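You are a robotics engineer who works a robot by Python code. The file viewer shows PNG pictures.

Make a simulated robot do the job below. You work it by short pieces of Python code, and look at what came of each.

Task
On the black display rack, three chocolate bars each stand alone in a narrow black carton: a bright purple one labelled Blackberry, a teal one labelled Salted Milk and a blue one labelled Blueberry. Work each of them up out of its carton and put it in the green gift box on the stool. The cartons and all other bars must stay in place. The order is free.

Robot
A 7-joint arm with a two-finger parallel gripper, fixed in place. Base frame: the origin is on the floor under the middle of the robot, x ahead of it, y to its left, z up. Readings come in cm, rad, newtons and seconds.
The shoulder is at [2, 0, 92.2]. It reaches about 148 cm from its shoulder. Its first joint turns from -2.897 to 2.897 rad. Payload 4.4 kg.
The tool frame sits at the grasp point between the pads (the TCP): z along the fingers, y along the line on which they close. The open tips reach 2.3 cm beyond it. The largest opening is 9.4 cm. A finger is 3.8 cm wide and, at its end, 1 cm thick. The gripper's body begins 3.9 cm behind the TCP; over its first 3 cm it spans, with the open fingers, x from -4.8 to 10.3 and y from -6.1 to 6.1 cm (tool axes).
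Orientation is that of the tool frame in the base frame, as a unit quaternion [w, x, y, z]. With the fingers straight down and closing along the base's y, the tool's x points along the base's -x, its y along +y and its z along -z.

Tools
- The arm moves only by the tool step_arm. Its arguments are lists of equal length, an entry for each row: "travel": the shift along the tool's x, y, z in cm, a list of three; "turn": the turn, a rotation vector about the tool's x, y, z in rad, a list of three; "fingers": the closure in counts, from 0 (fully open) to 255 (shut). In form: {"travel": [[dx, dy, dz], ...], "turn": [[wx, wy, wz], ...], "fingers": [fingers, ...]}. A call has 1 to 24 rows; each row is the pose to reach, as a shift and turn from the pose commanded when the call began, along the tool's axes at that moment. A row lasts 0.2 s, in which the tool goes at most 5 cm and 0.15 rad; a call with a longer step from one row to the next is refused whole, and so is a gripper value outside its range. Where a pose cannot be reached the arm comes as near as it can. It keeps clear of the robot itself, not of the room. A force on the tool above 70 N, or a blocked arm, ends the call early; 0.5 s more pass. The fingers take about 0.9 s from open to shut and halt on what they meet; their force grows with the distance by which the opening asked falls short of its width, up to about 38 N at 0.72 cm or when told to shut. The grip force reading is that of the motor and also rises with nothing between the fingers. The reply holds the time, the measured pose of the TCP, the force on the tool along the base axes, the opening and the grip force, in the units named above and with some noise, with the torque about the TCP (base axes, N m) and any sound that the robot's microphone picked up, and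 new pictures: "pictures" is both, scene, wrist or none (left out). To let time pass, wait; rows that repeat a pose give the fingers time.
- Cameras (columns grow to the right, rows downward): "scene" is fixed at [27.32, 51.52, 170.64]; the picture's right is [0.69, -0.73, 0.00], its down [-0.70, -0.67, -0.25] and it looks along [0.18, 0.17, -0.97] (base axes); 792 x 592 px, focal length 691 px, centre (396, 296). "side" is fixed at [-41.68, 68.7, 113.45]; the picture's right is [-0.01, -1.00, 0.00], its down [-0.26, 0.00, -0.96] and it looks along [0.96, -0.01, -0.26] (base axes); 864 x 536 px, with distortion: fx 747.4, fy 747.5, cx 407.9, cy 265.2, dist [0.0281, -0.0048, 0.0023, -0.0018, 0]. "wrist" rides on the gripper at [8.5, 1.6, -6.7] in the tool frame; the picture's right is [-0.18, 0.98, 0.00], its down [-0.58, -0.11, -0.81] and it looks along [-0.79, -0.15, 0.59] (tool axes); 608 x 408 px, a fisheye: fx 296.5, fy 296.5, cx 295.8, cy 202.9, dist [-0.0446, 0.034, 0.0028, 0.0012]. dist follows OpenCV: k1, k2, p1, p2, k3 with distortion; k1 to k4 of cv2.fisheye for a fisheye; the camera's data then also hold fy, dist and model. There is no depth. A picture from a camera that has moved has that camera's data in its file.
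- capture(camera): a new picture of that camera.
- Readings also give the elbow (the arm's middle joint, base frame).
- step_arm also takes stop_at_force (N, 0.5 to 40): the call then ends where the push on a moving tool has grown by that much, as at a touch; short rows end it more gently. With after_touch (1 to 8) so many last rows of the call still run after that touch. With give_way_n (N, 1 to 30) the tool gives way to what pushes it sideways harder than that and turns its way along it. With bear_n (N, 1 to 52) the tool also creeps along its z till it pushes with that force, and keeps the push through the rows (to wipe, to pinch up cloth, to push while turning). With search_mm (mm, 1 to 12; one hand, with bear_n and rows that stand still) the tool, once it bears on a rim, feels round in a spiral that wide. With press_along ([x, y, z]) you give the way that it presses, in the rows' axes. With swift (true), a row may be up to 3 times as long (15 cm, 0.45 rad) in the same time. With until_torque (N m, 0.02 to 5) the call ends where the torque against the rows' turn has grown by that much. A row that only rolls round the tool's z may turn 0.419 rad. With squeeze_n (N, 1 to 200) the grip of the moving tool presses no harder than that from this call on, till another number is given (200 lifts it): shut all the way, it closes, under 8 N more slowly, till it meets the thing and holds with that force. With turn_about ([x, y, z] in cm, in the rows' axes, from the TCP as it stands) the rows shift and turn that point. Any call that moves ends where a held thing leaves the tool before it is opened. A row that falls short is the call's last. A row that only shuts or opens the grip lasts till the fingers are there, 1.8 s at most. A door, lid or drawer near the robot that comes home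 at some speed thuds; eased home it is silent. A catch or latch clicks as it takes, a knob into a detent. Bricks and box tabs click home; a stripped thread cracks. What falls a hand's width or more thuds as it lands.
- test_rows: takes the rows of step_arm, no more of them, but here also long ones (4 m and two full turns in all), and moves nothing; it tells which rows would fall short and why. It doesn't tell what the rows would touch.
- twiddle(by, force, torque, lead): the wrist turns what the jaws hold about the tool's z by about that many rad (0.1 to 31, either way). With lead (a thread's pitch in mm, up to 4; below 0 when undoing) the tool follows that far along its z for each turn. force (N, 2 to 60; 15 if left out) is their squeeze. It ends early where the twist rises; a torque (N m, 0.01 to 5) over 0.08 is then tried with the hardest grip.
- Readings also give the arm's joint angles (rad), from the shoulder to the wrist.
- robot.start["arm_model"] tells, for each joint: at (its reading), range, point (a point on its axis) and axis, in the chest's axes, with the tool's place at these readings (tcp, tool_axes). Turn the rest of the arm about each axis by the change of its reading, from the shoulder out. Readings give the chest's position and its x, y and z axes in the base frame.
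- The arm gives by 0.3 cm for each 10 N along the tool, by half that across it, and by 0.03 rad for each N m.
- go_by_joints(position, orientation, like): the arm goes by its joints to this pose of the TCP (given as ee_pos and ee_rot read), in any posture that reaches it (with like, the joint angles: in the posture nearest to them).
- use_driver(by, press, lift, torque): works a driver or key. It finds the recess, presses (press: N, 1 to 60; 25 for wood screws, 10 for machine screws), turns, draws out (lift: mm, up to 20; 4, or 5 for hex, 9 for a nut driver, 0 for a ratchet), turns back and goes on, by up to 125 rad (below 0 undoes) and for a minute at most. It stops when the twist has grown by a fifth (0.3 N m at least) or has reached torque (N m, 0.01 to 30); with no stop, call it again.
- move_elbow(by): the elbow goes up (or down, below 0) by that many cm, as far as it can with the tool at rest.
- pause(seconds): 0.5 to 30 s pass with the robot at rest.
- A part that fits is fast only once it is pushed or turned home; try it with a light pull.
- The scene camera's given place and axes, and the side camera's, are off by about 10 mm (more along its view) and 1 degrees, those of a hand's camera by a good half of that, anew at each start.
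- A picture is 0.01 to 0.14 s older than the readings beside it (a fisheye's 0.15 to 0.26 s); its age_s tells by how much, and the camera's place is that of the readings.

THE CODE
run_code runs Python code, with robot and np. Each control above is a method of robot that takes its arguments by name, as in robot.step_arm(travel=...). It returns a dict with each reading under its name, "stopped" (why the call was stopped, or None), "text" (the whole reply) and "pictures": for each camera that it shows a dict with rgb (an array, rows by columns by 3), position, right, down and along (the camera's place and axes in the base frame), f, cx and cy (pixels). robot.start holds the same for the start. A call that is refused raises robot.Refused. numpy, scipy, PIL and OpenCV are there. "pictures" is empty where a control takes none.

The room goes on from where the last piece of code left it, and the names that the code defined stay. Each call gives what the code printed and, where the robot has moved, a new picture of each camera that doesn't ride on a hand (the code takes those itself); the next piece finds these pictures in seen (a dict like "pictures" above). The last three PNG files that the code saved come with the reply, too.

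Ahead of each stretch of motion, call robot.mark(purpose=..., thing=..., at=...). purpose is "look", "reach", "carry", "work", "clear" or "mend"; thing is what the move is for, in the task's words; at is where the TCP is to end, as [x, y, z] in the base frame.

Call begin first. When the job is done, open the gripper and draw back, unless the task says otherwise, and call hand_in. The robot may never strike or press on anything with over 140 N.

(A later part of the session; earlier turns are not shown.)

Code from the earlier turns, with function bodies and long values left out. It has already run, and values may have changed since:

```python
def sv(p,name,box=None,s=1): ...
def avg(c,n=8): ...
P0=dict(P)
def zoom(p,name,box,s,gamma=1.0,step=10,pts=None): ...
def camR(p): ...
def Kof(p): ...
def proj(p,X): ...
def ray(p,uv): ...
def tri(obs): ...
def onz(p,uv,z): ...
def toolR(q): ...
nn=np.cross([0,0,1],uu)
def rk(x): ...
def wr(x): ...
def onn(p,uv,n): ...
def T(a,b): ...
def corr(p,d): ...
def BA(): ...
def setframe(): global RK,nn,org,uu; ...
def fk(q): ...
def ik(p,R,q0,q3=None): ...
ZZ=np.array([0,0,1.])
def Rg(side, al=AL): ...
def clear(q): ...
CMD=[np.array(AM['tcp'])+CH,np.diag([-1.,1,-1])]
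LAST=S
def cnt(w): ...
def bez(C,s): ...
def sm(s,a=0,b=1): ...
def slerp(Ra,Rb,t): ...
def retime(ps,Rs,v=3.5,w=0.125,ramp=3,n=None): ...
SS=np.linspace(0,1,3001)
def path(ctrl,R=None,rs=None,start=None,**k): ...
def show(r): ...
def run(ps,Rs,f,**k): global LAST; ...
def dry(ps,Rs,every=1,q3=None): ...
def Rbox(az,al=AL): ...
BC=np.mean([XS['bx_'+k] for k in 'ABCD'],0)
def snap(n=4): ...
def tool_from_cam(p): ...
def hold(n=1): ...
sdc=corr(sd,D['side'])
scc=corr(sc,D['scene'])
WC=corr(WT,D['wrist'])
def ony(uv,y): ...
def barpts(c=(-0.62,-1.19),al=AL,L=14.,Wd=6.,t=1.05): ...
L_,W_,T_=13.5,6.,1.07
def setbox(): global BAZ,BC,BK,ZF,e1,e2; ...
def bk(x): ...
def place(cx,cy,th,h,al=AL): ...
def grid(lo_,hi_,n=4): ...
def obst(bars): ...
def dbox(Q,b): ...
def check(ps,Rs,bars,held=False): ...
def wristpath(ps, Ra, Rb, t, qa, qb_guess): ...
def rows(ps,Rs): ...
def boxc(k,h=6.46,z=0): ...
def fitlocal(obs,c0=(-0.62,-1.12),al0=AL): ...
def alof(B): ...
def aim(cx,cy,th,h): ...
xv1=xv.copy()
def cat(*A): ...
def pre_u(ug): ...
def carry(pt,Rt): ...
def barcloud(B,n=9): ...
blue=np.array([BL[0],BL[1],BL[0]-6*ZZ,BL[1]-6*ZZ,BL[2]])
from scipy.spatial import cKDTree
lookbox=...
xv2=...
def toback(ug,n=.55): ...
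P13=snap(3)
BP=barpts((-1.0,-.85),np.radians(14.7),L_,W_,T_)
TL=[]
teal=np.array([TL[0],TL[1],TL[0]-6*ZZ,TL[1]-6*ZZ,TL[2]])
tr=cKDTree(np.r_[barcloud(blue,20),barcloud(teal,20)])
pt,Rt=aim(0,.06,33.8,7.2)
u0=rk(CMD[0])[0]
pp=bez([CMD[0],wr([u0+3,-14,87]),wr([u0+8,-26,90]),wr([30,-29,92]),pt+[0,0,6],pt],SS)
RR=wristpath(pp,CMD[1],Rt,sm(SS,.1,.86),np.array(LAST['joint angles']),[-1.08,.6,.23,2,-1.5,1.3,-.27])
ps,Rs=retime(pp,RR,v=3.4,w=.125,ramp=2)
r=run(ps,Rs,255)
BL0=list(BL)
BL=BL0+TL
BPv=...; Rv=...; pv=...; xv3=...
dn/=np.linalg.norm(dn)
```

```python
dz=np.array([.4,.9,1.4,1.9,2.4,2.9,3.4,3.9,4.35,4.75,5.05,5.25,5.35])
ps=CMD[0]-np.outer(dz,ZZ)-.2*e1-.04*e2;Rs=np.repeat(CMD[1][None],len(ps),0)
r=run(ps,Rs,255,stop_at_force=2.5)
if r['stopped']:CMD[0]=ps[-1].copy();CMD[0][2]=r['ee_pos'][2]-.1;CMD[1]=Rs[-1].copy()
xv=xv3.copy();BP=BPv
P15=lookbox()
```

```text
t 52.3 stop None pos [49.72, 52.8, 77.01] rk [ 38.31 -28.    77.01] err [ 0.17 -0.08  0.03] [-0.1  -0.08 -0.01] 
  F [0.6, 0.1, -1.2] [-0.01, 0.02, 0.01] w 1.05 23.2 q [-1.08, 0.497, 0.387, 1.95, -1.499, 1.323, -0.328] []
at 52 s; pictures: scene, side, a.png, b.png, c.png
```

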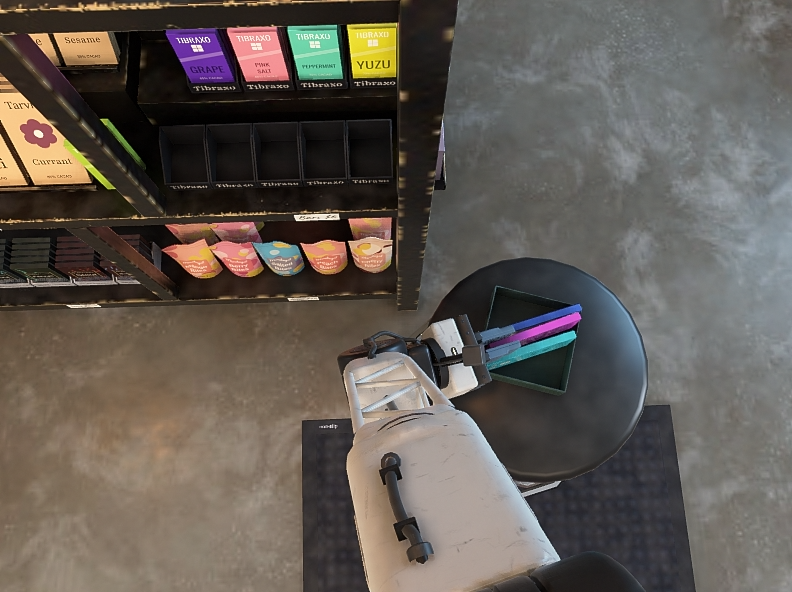

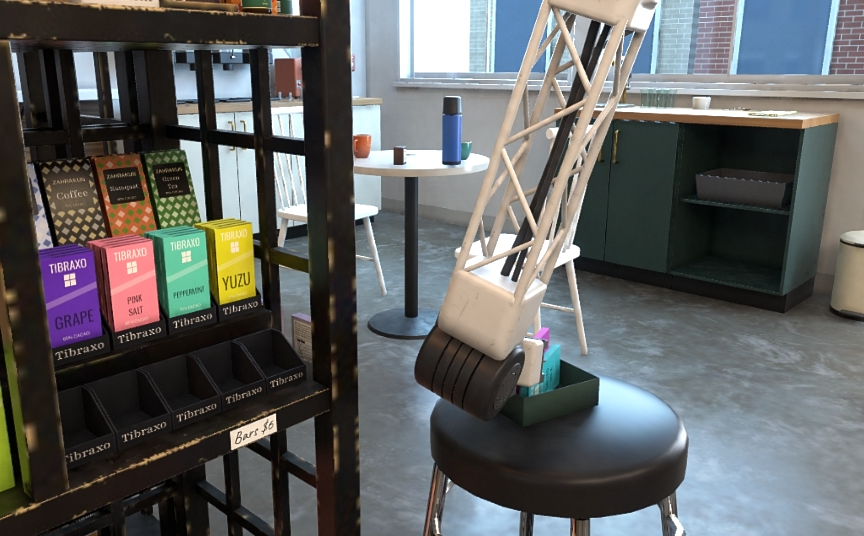

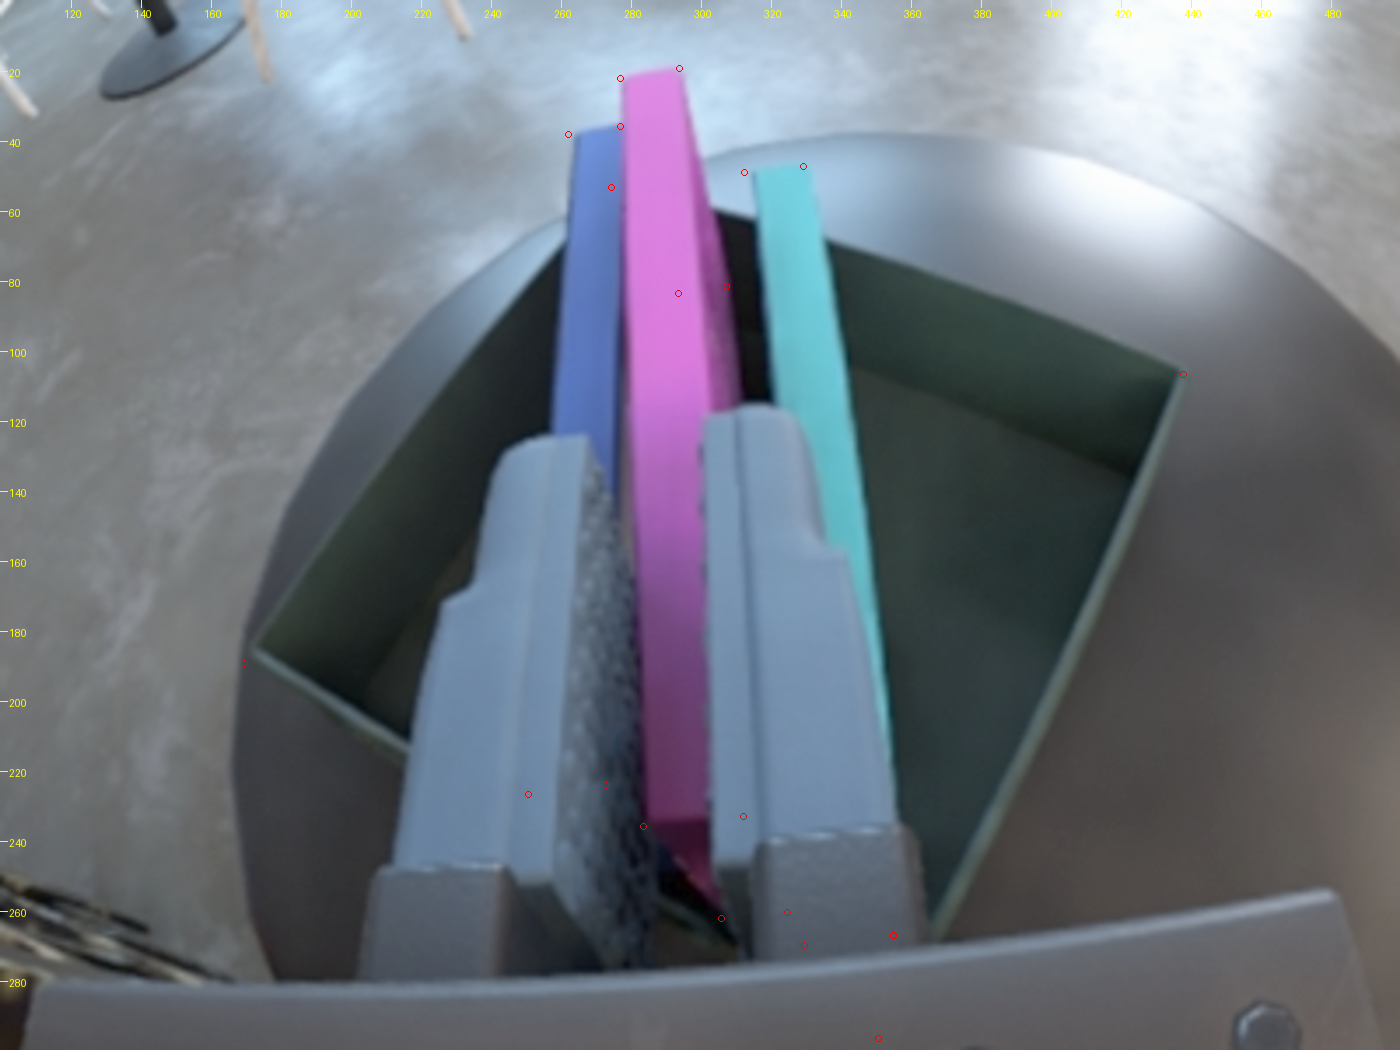

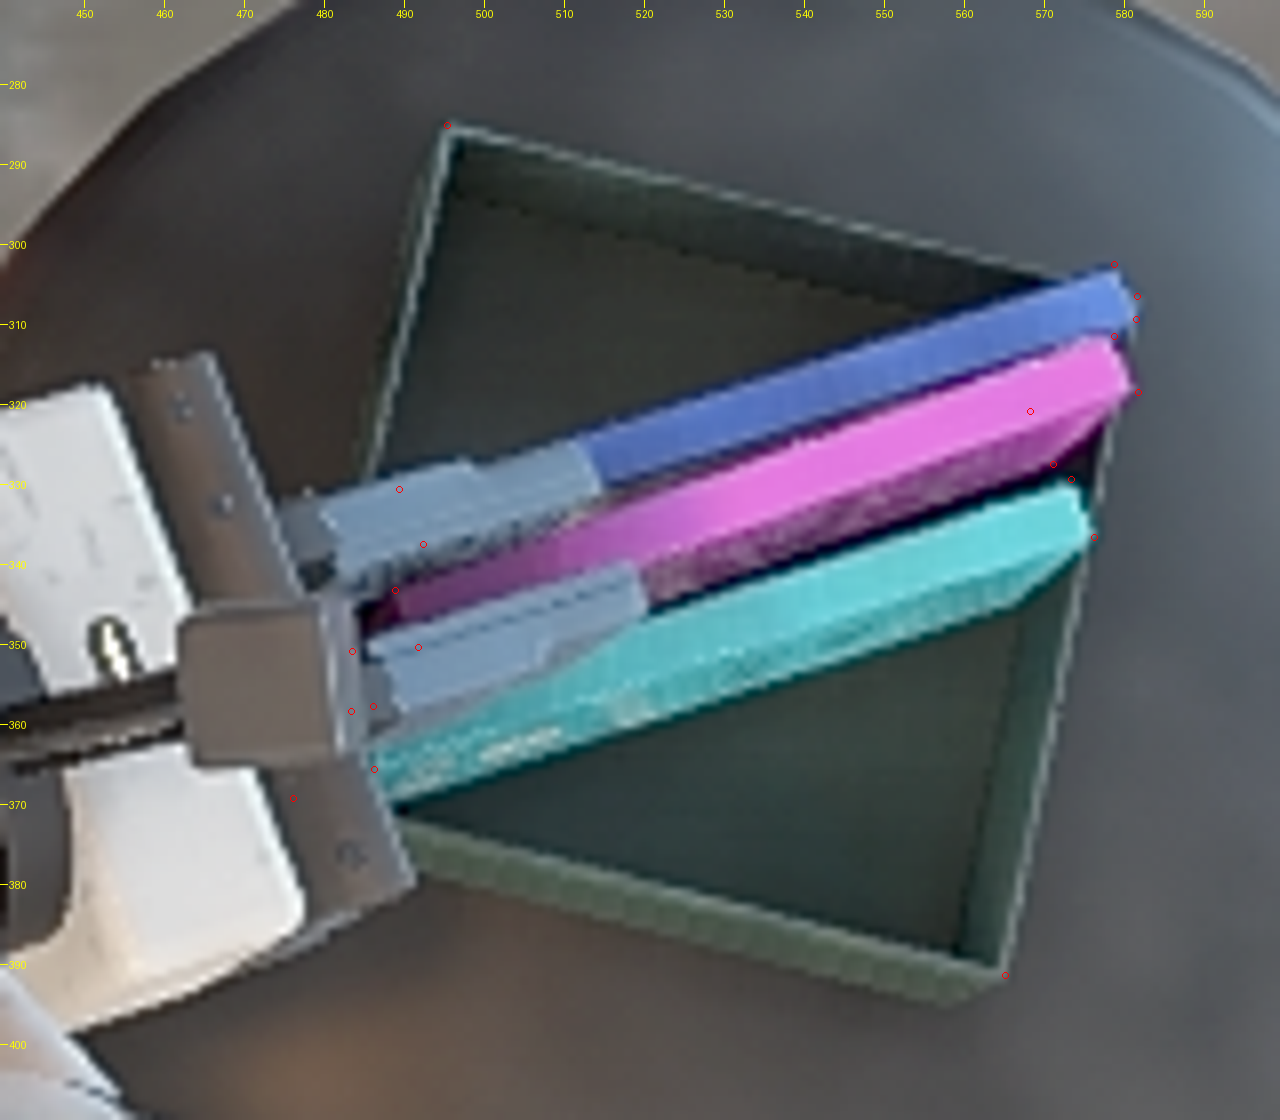

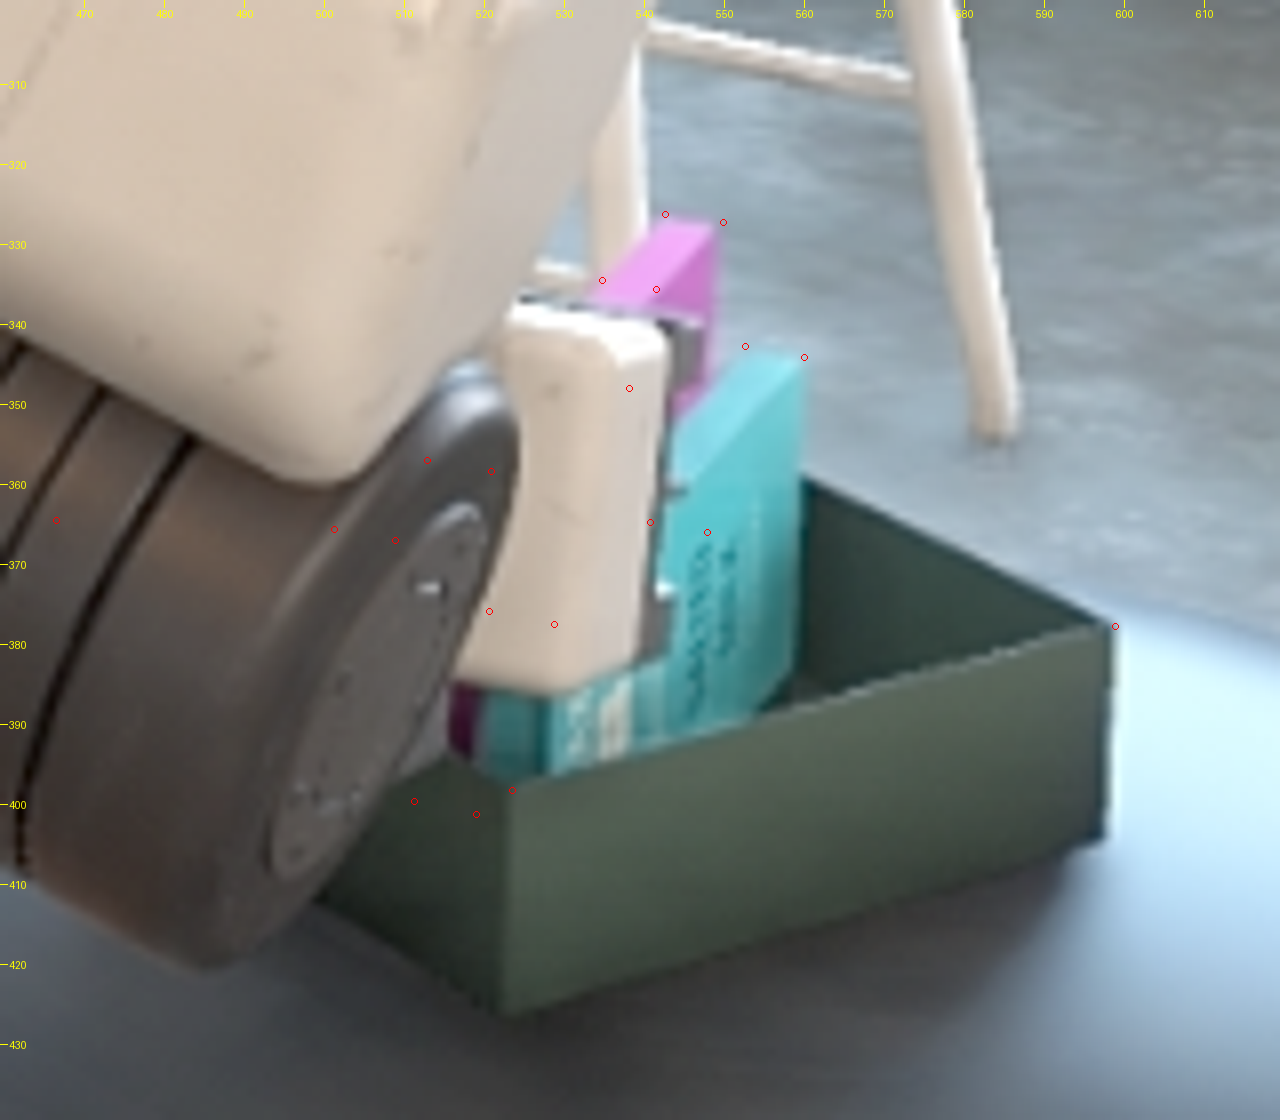

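```python
robot.mark(purpose='clear',thing='bright purple Blackberry bar',at=(CMD[0]+[0,0,15]-9*np.array([np.cos(BAZ+.59),np.sin(BAZ+.59),0])).tolist())
r=run(*hold(1),cnt(2.0));print(r['text'])
P16=lookbox()
```

```text
t 53.1 stop None pos [49.72, 52.8, 76.99] rk [ 38.31 -28.    76.99] err [ 0.17 -0.08  0.01] [-0.1  -0.08 -0.01] 
  F [0.2, 0.3, -0.1] [0.0, 0.01, 0.02] w 1.96 0.0 q [-1.08, 0.497, 0.387, 1.95, -1.499, 1.323, -0.326] []
time_s: 53.1
ee_pos: [49.72, 52.8, 76.99]
ee_rot: [0.149, 0.77, -0.186, 0.592]
force: [0.2, 0.3, -0.1]
mean force: [0.27, 0.13, -0.38]
wrist_torque: [0.0, 0.01, 0.02]
grip_width: 1.96
finger_force: 0.0
joint angles: [-1.08, 0.497, 0.387, 1.95, -1.499, 1.323, -0.326]
elbow: [23.57, 40.28, 139.71]
joints allow a turn about the tool's z of: [3.491, -2.618]
chest position: [-0.0, 0.05, 92.29]
chest axes: [[1.0, 0.0, 0.0], [0.0, 1.0, 0.0], [0.0, 0.0, 1.0]]
at 53 s; pictures: scene, side, a.png, b.png, c.png
```

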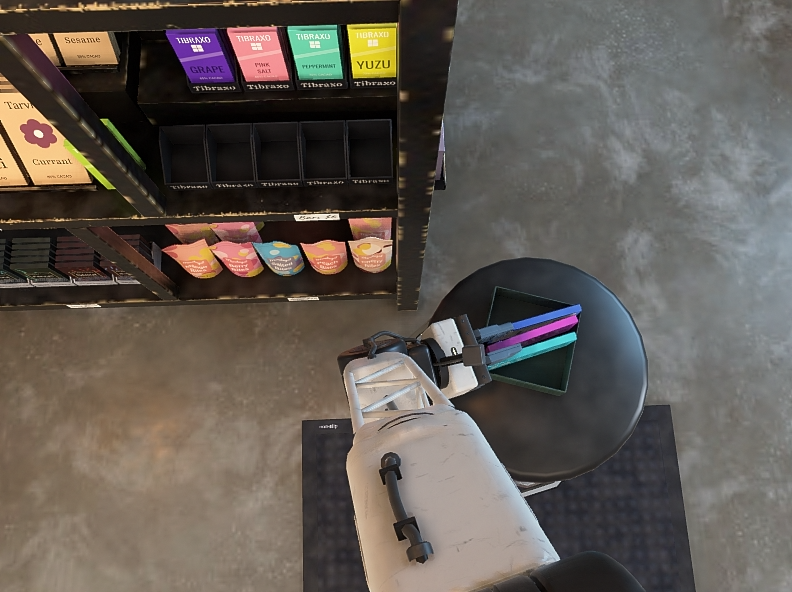

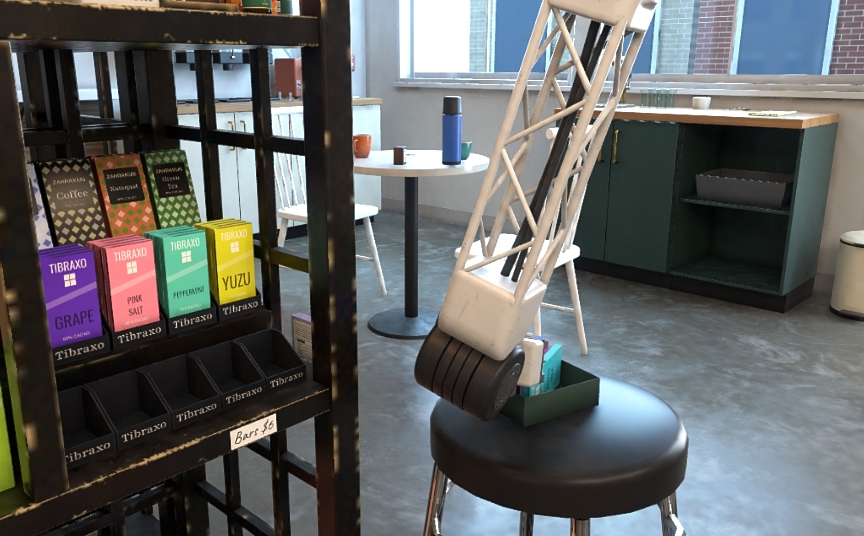

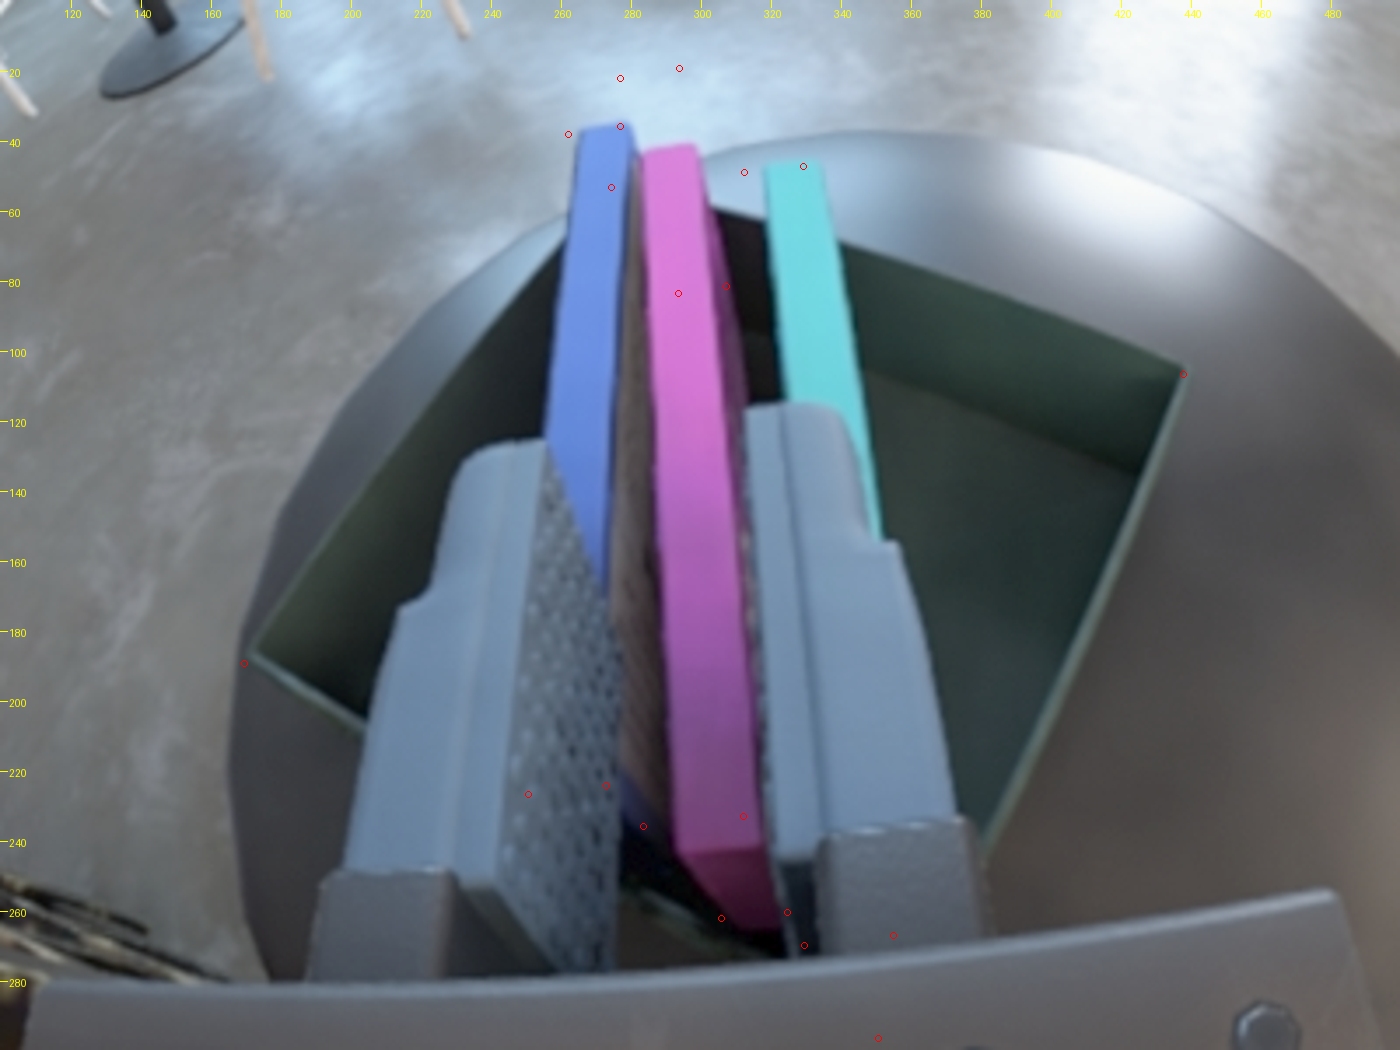

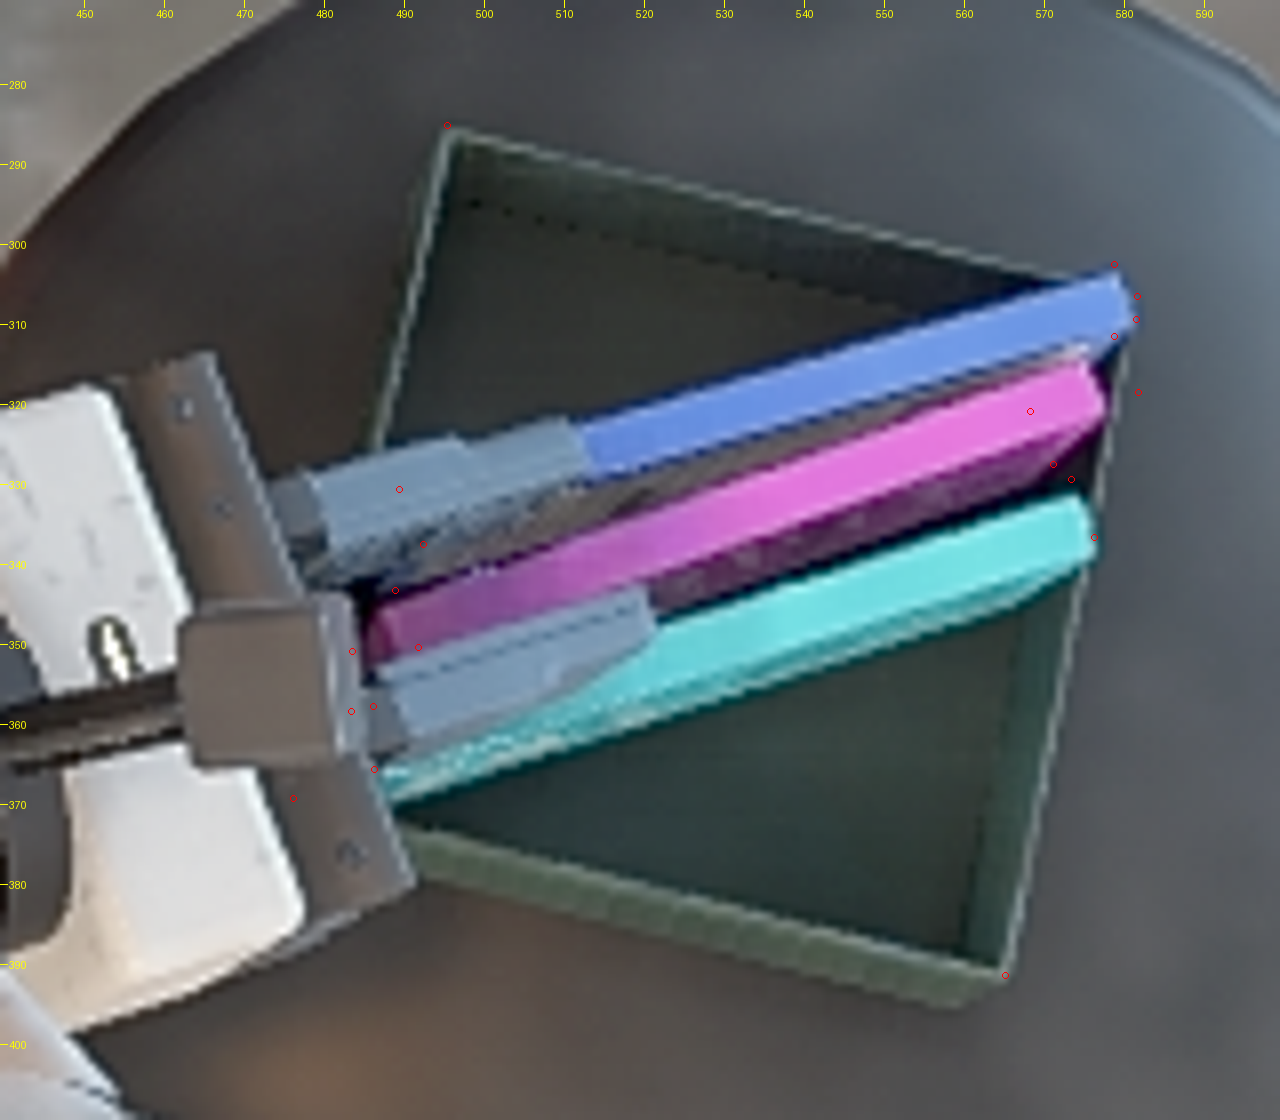

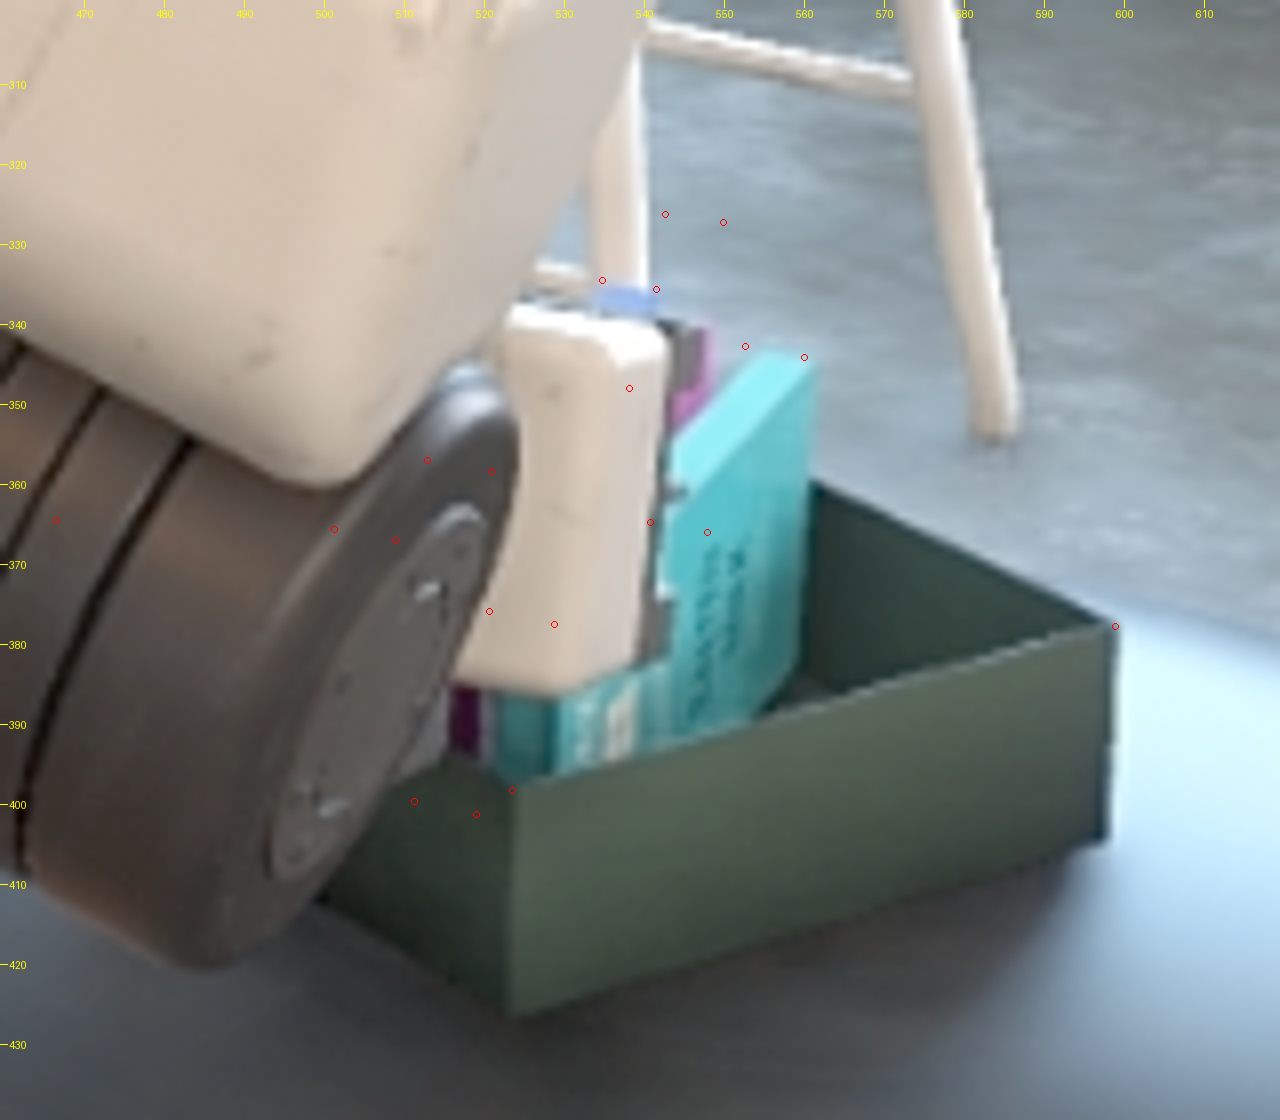

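```python
d=np.array([np.cos(BAZ+.59),np.sin(BAZ+.59),0])
ps,Rs=path([CMD[0]+[0,0,7],CMD[0]+[0,0,12]-2*d,CMD[0]+[0,0,15]-9*d],v=3,ramp=3)
f=np.r_[[cnt(2.0)]*2,np.linspace(150,0,4),[0]*(len(ps)-6)]
r=run(ps,Rs,f)
P17=snap(5)
zoom(P17['scene'],'a.png',(460,270,600,410),8,0.7,10)
zoom(P17['side'],'b.png',(450,320,610,440),8,0.7,10)
def pair(c,box):
    A=P0[c]['rgb'][box[1]:box[3],box[0]:box[2]];B=P17[c]['rgb'][box[1]:box[3],box[0]:box[2]]
    return (255*(np.hstack([A,B])/255.)**.65).astype(np.uint8)
sv(np.vstack([pair('scene',(0,0,440,320)),pair('side',(0,140,440,520))]),'c.png',s=1.7)
```

```text
t 55.3 stop None pos [41.65, 57.04, 92.16] rk [ 29.61 -30.74  92.16] err [ 0.07 -0.02  0.18] [0.03 0.05 0.06] 
  F [0.4, -0.6, 0.4] [0.01, 0.0, -0.02] w 9.37 0.0 q [-1.21, 0.323, 0.307, 1.998, -1.335, 1.403, -0.525] []
at 55 s; pictures: scene, side, a.png, b.png, c.png
```

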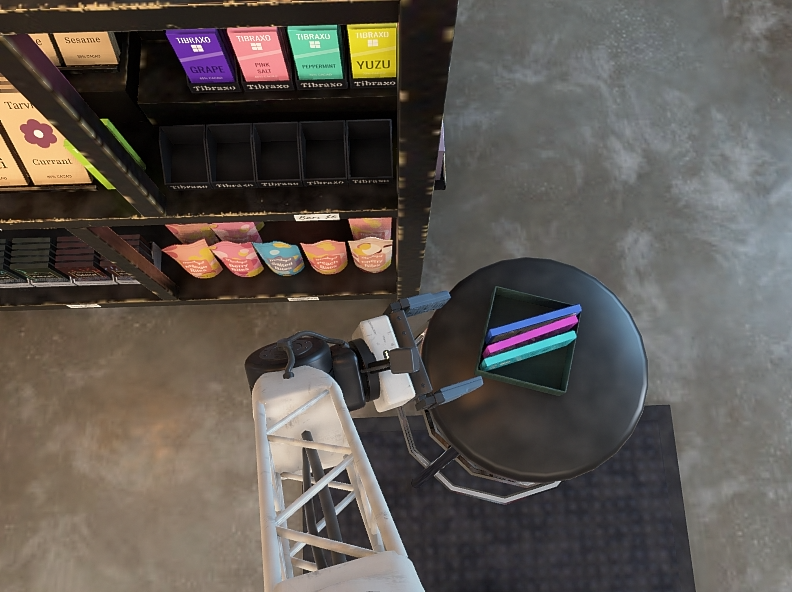

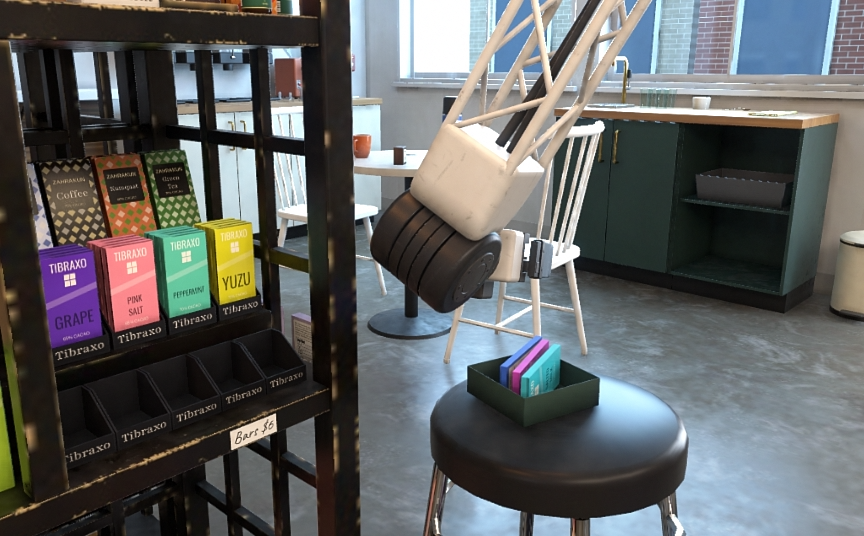

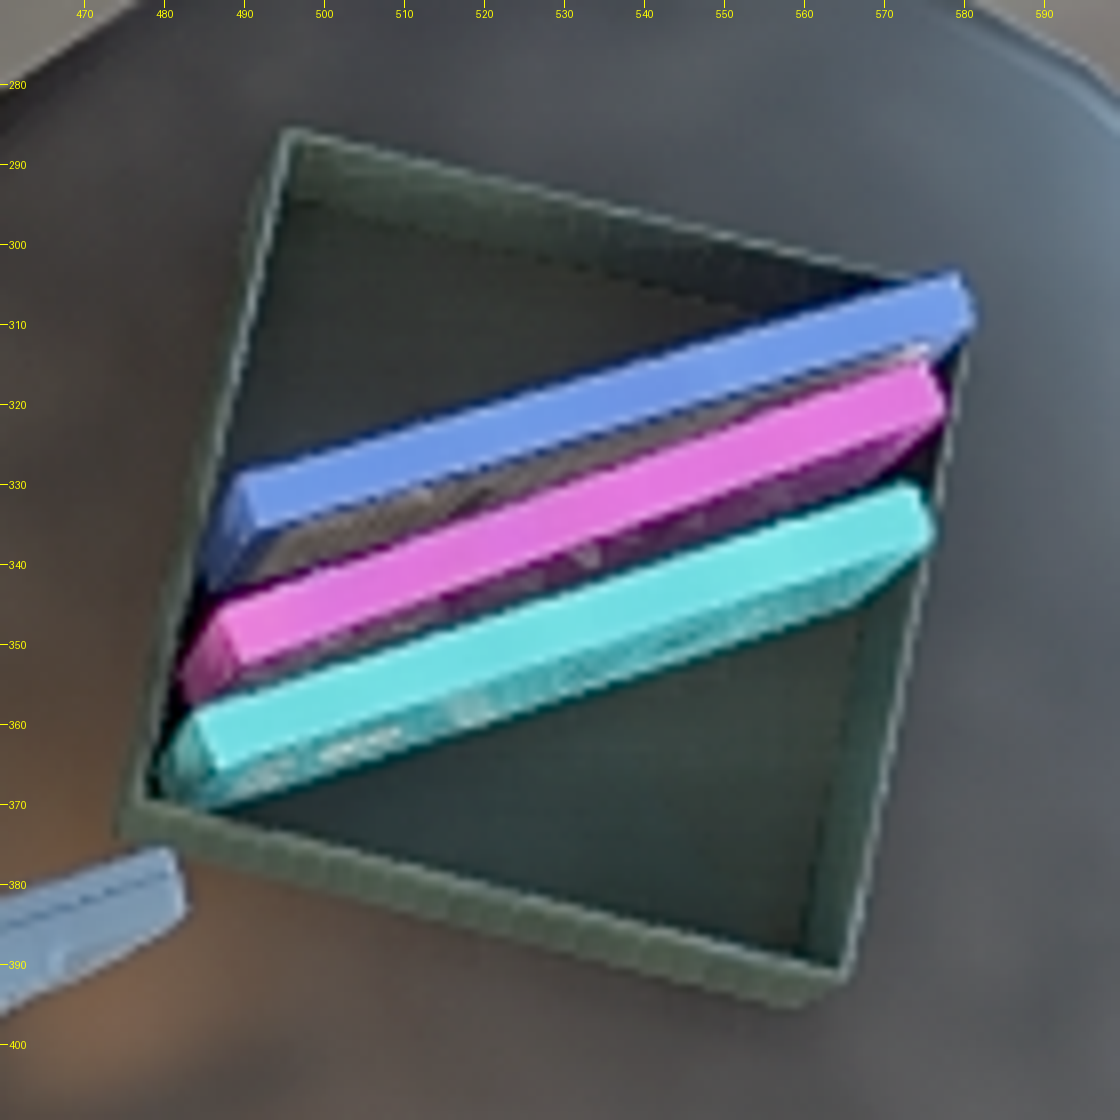

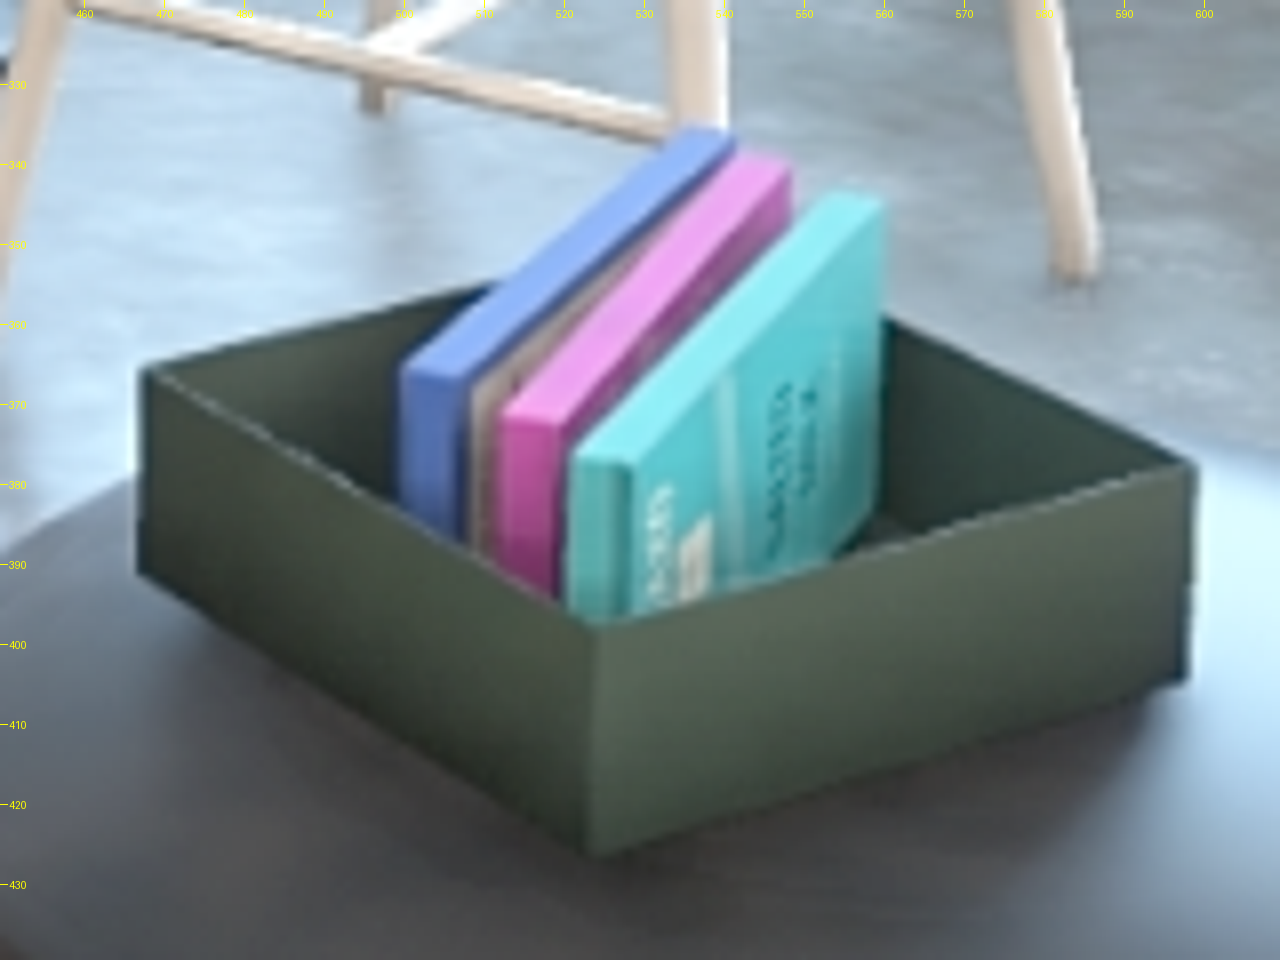

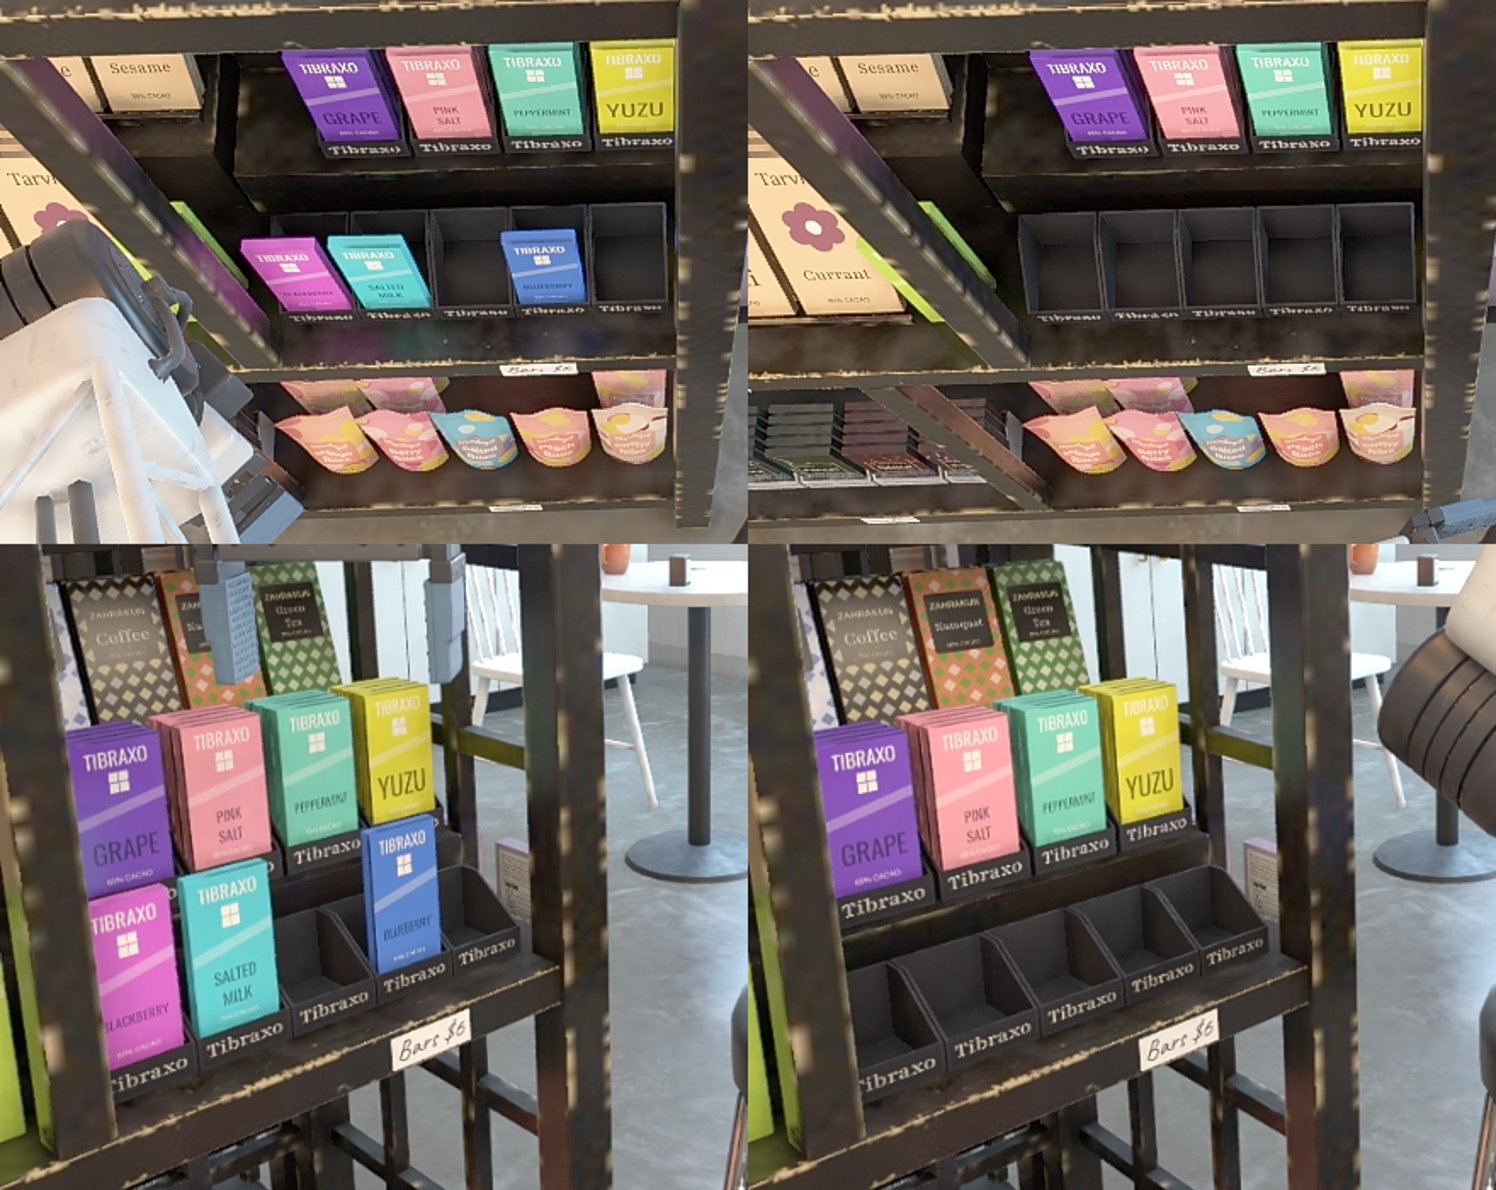

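Request:
hand_in()

```text
Handed in.
```

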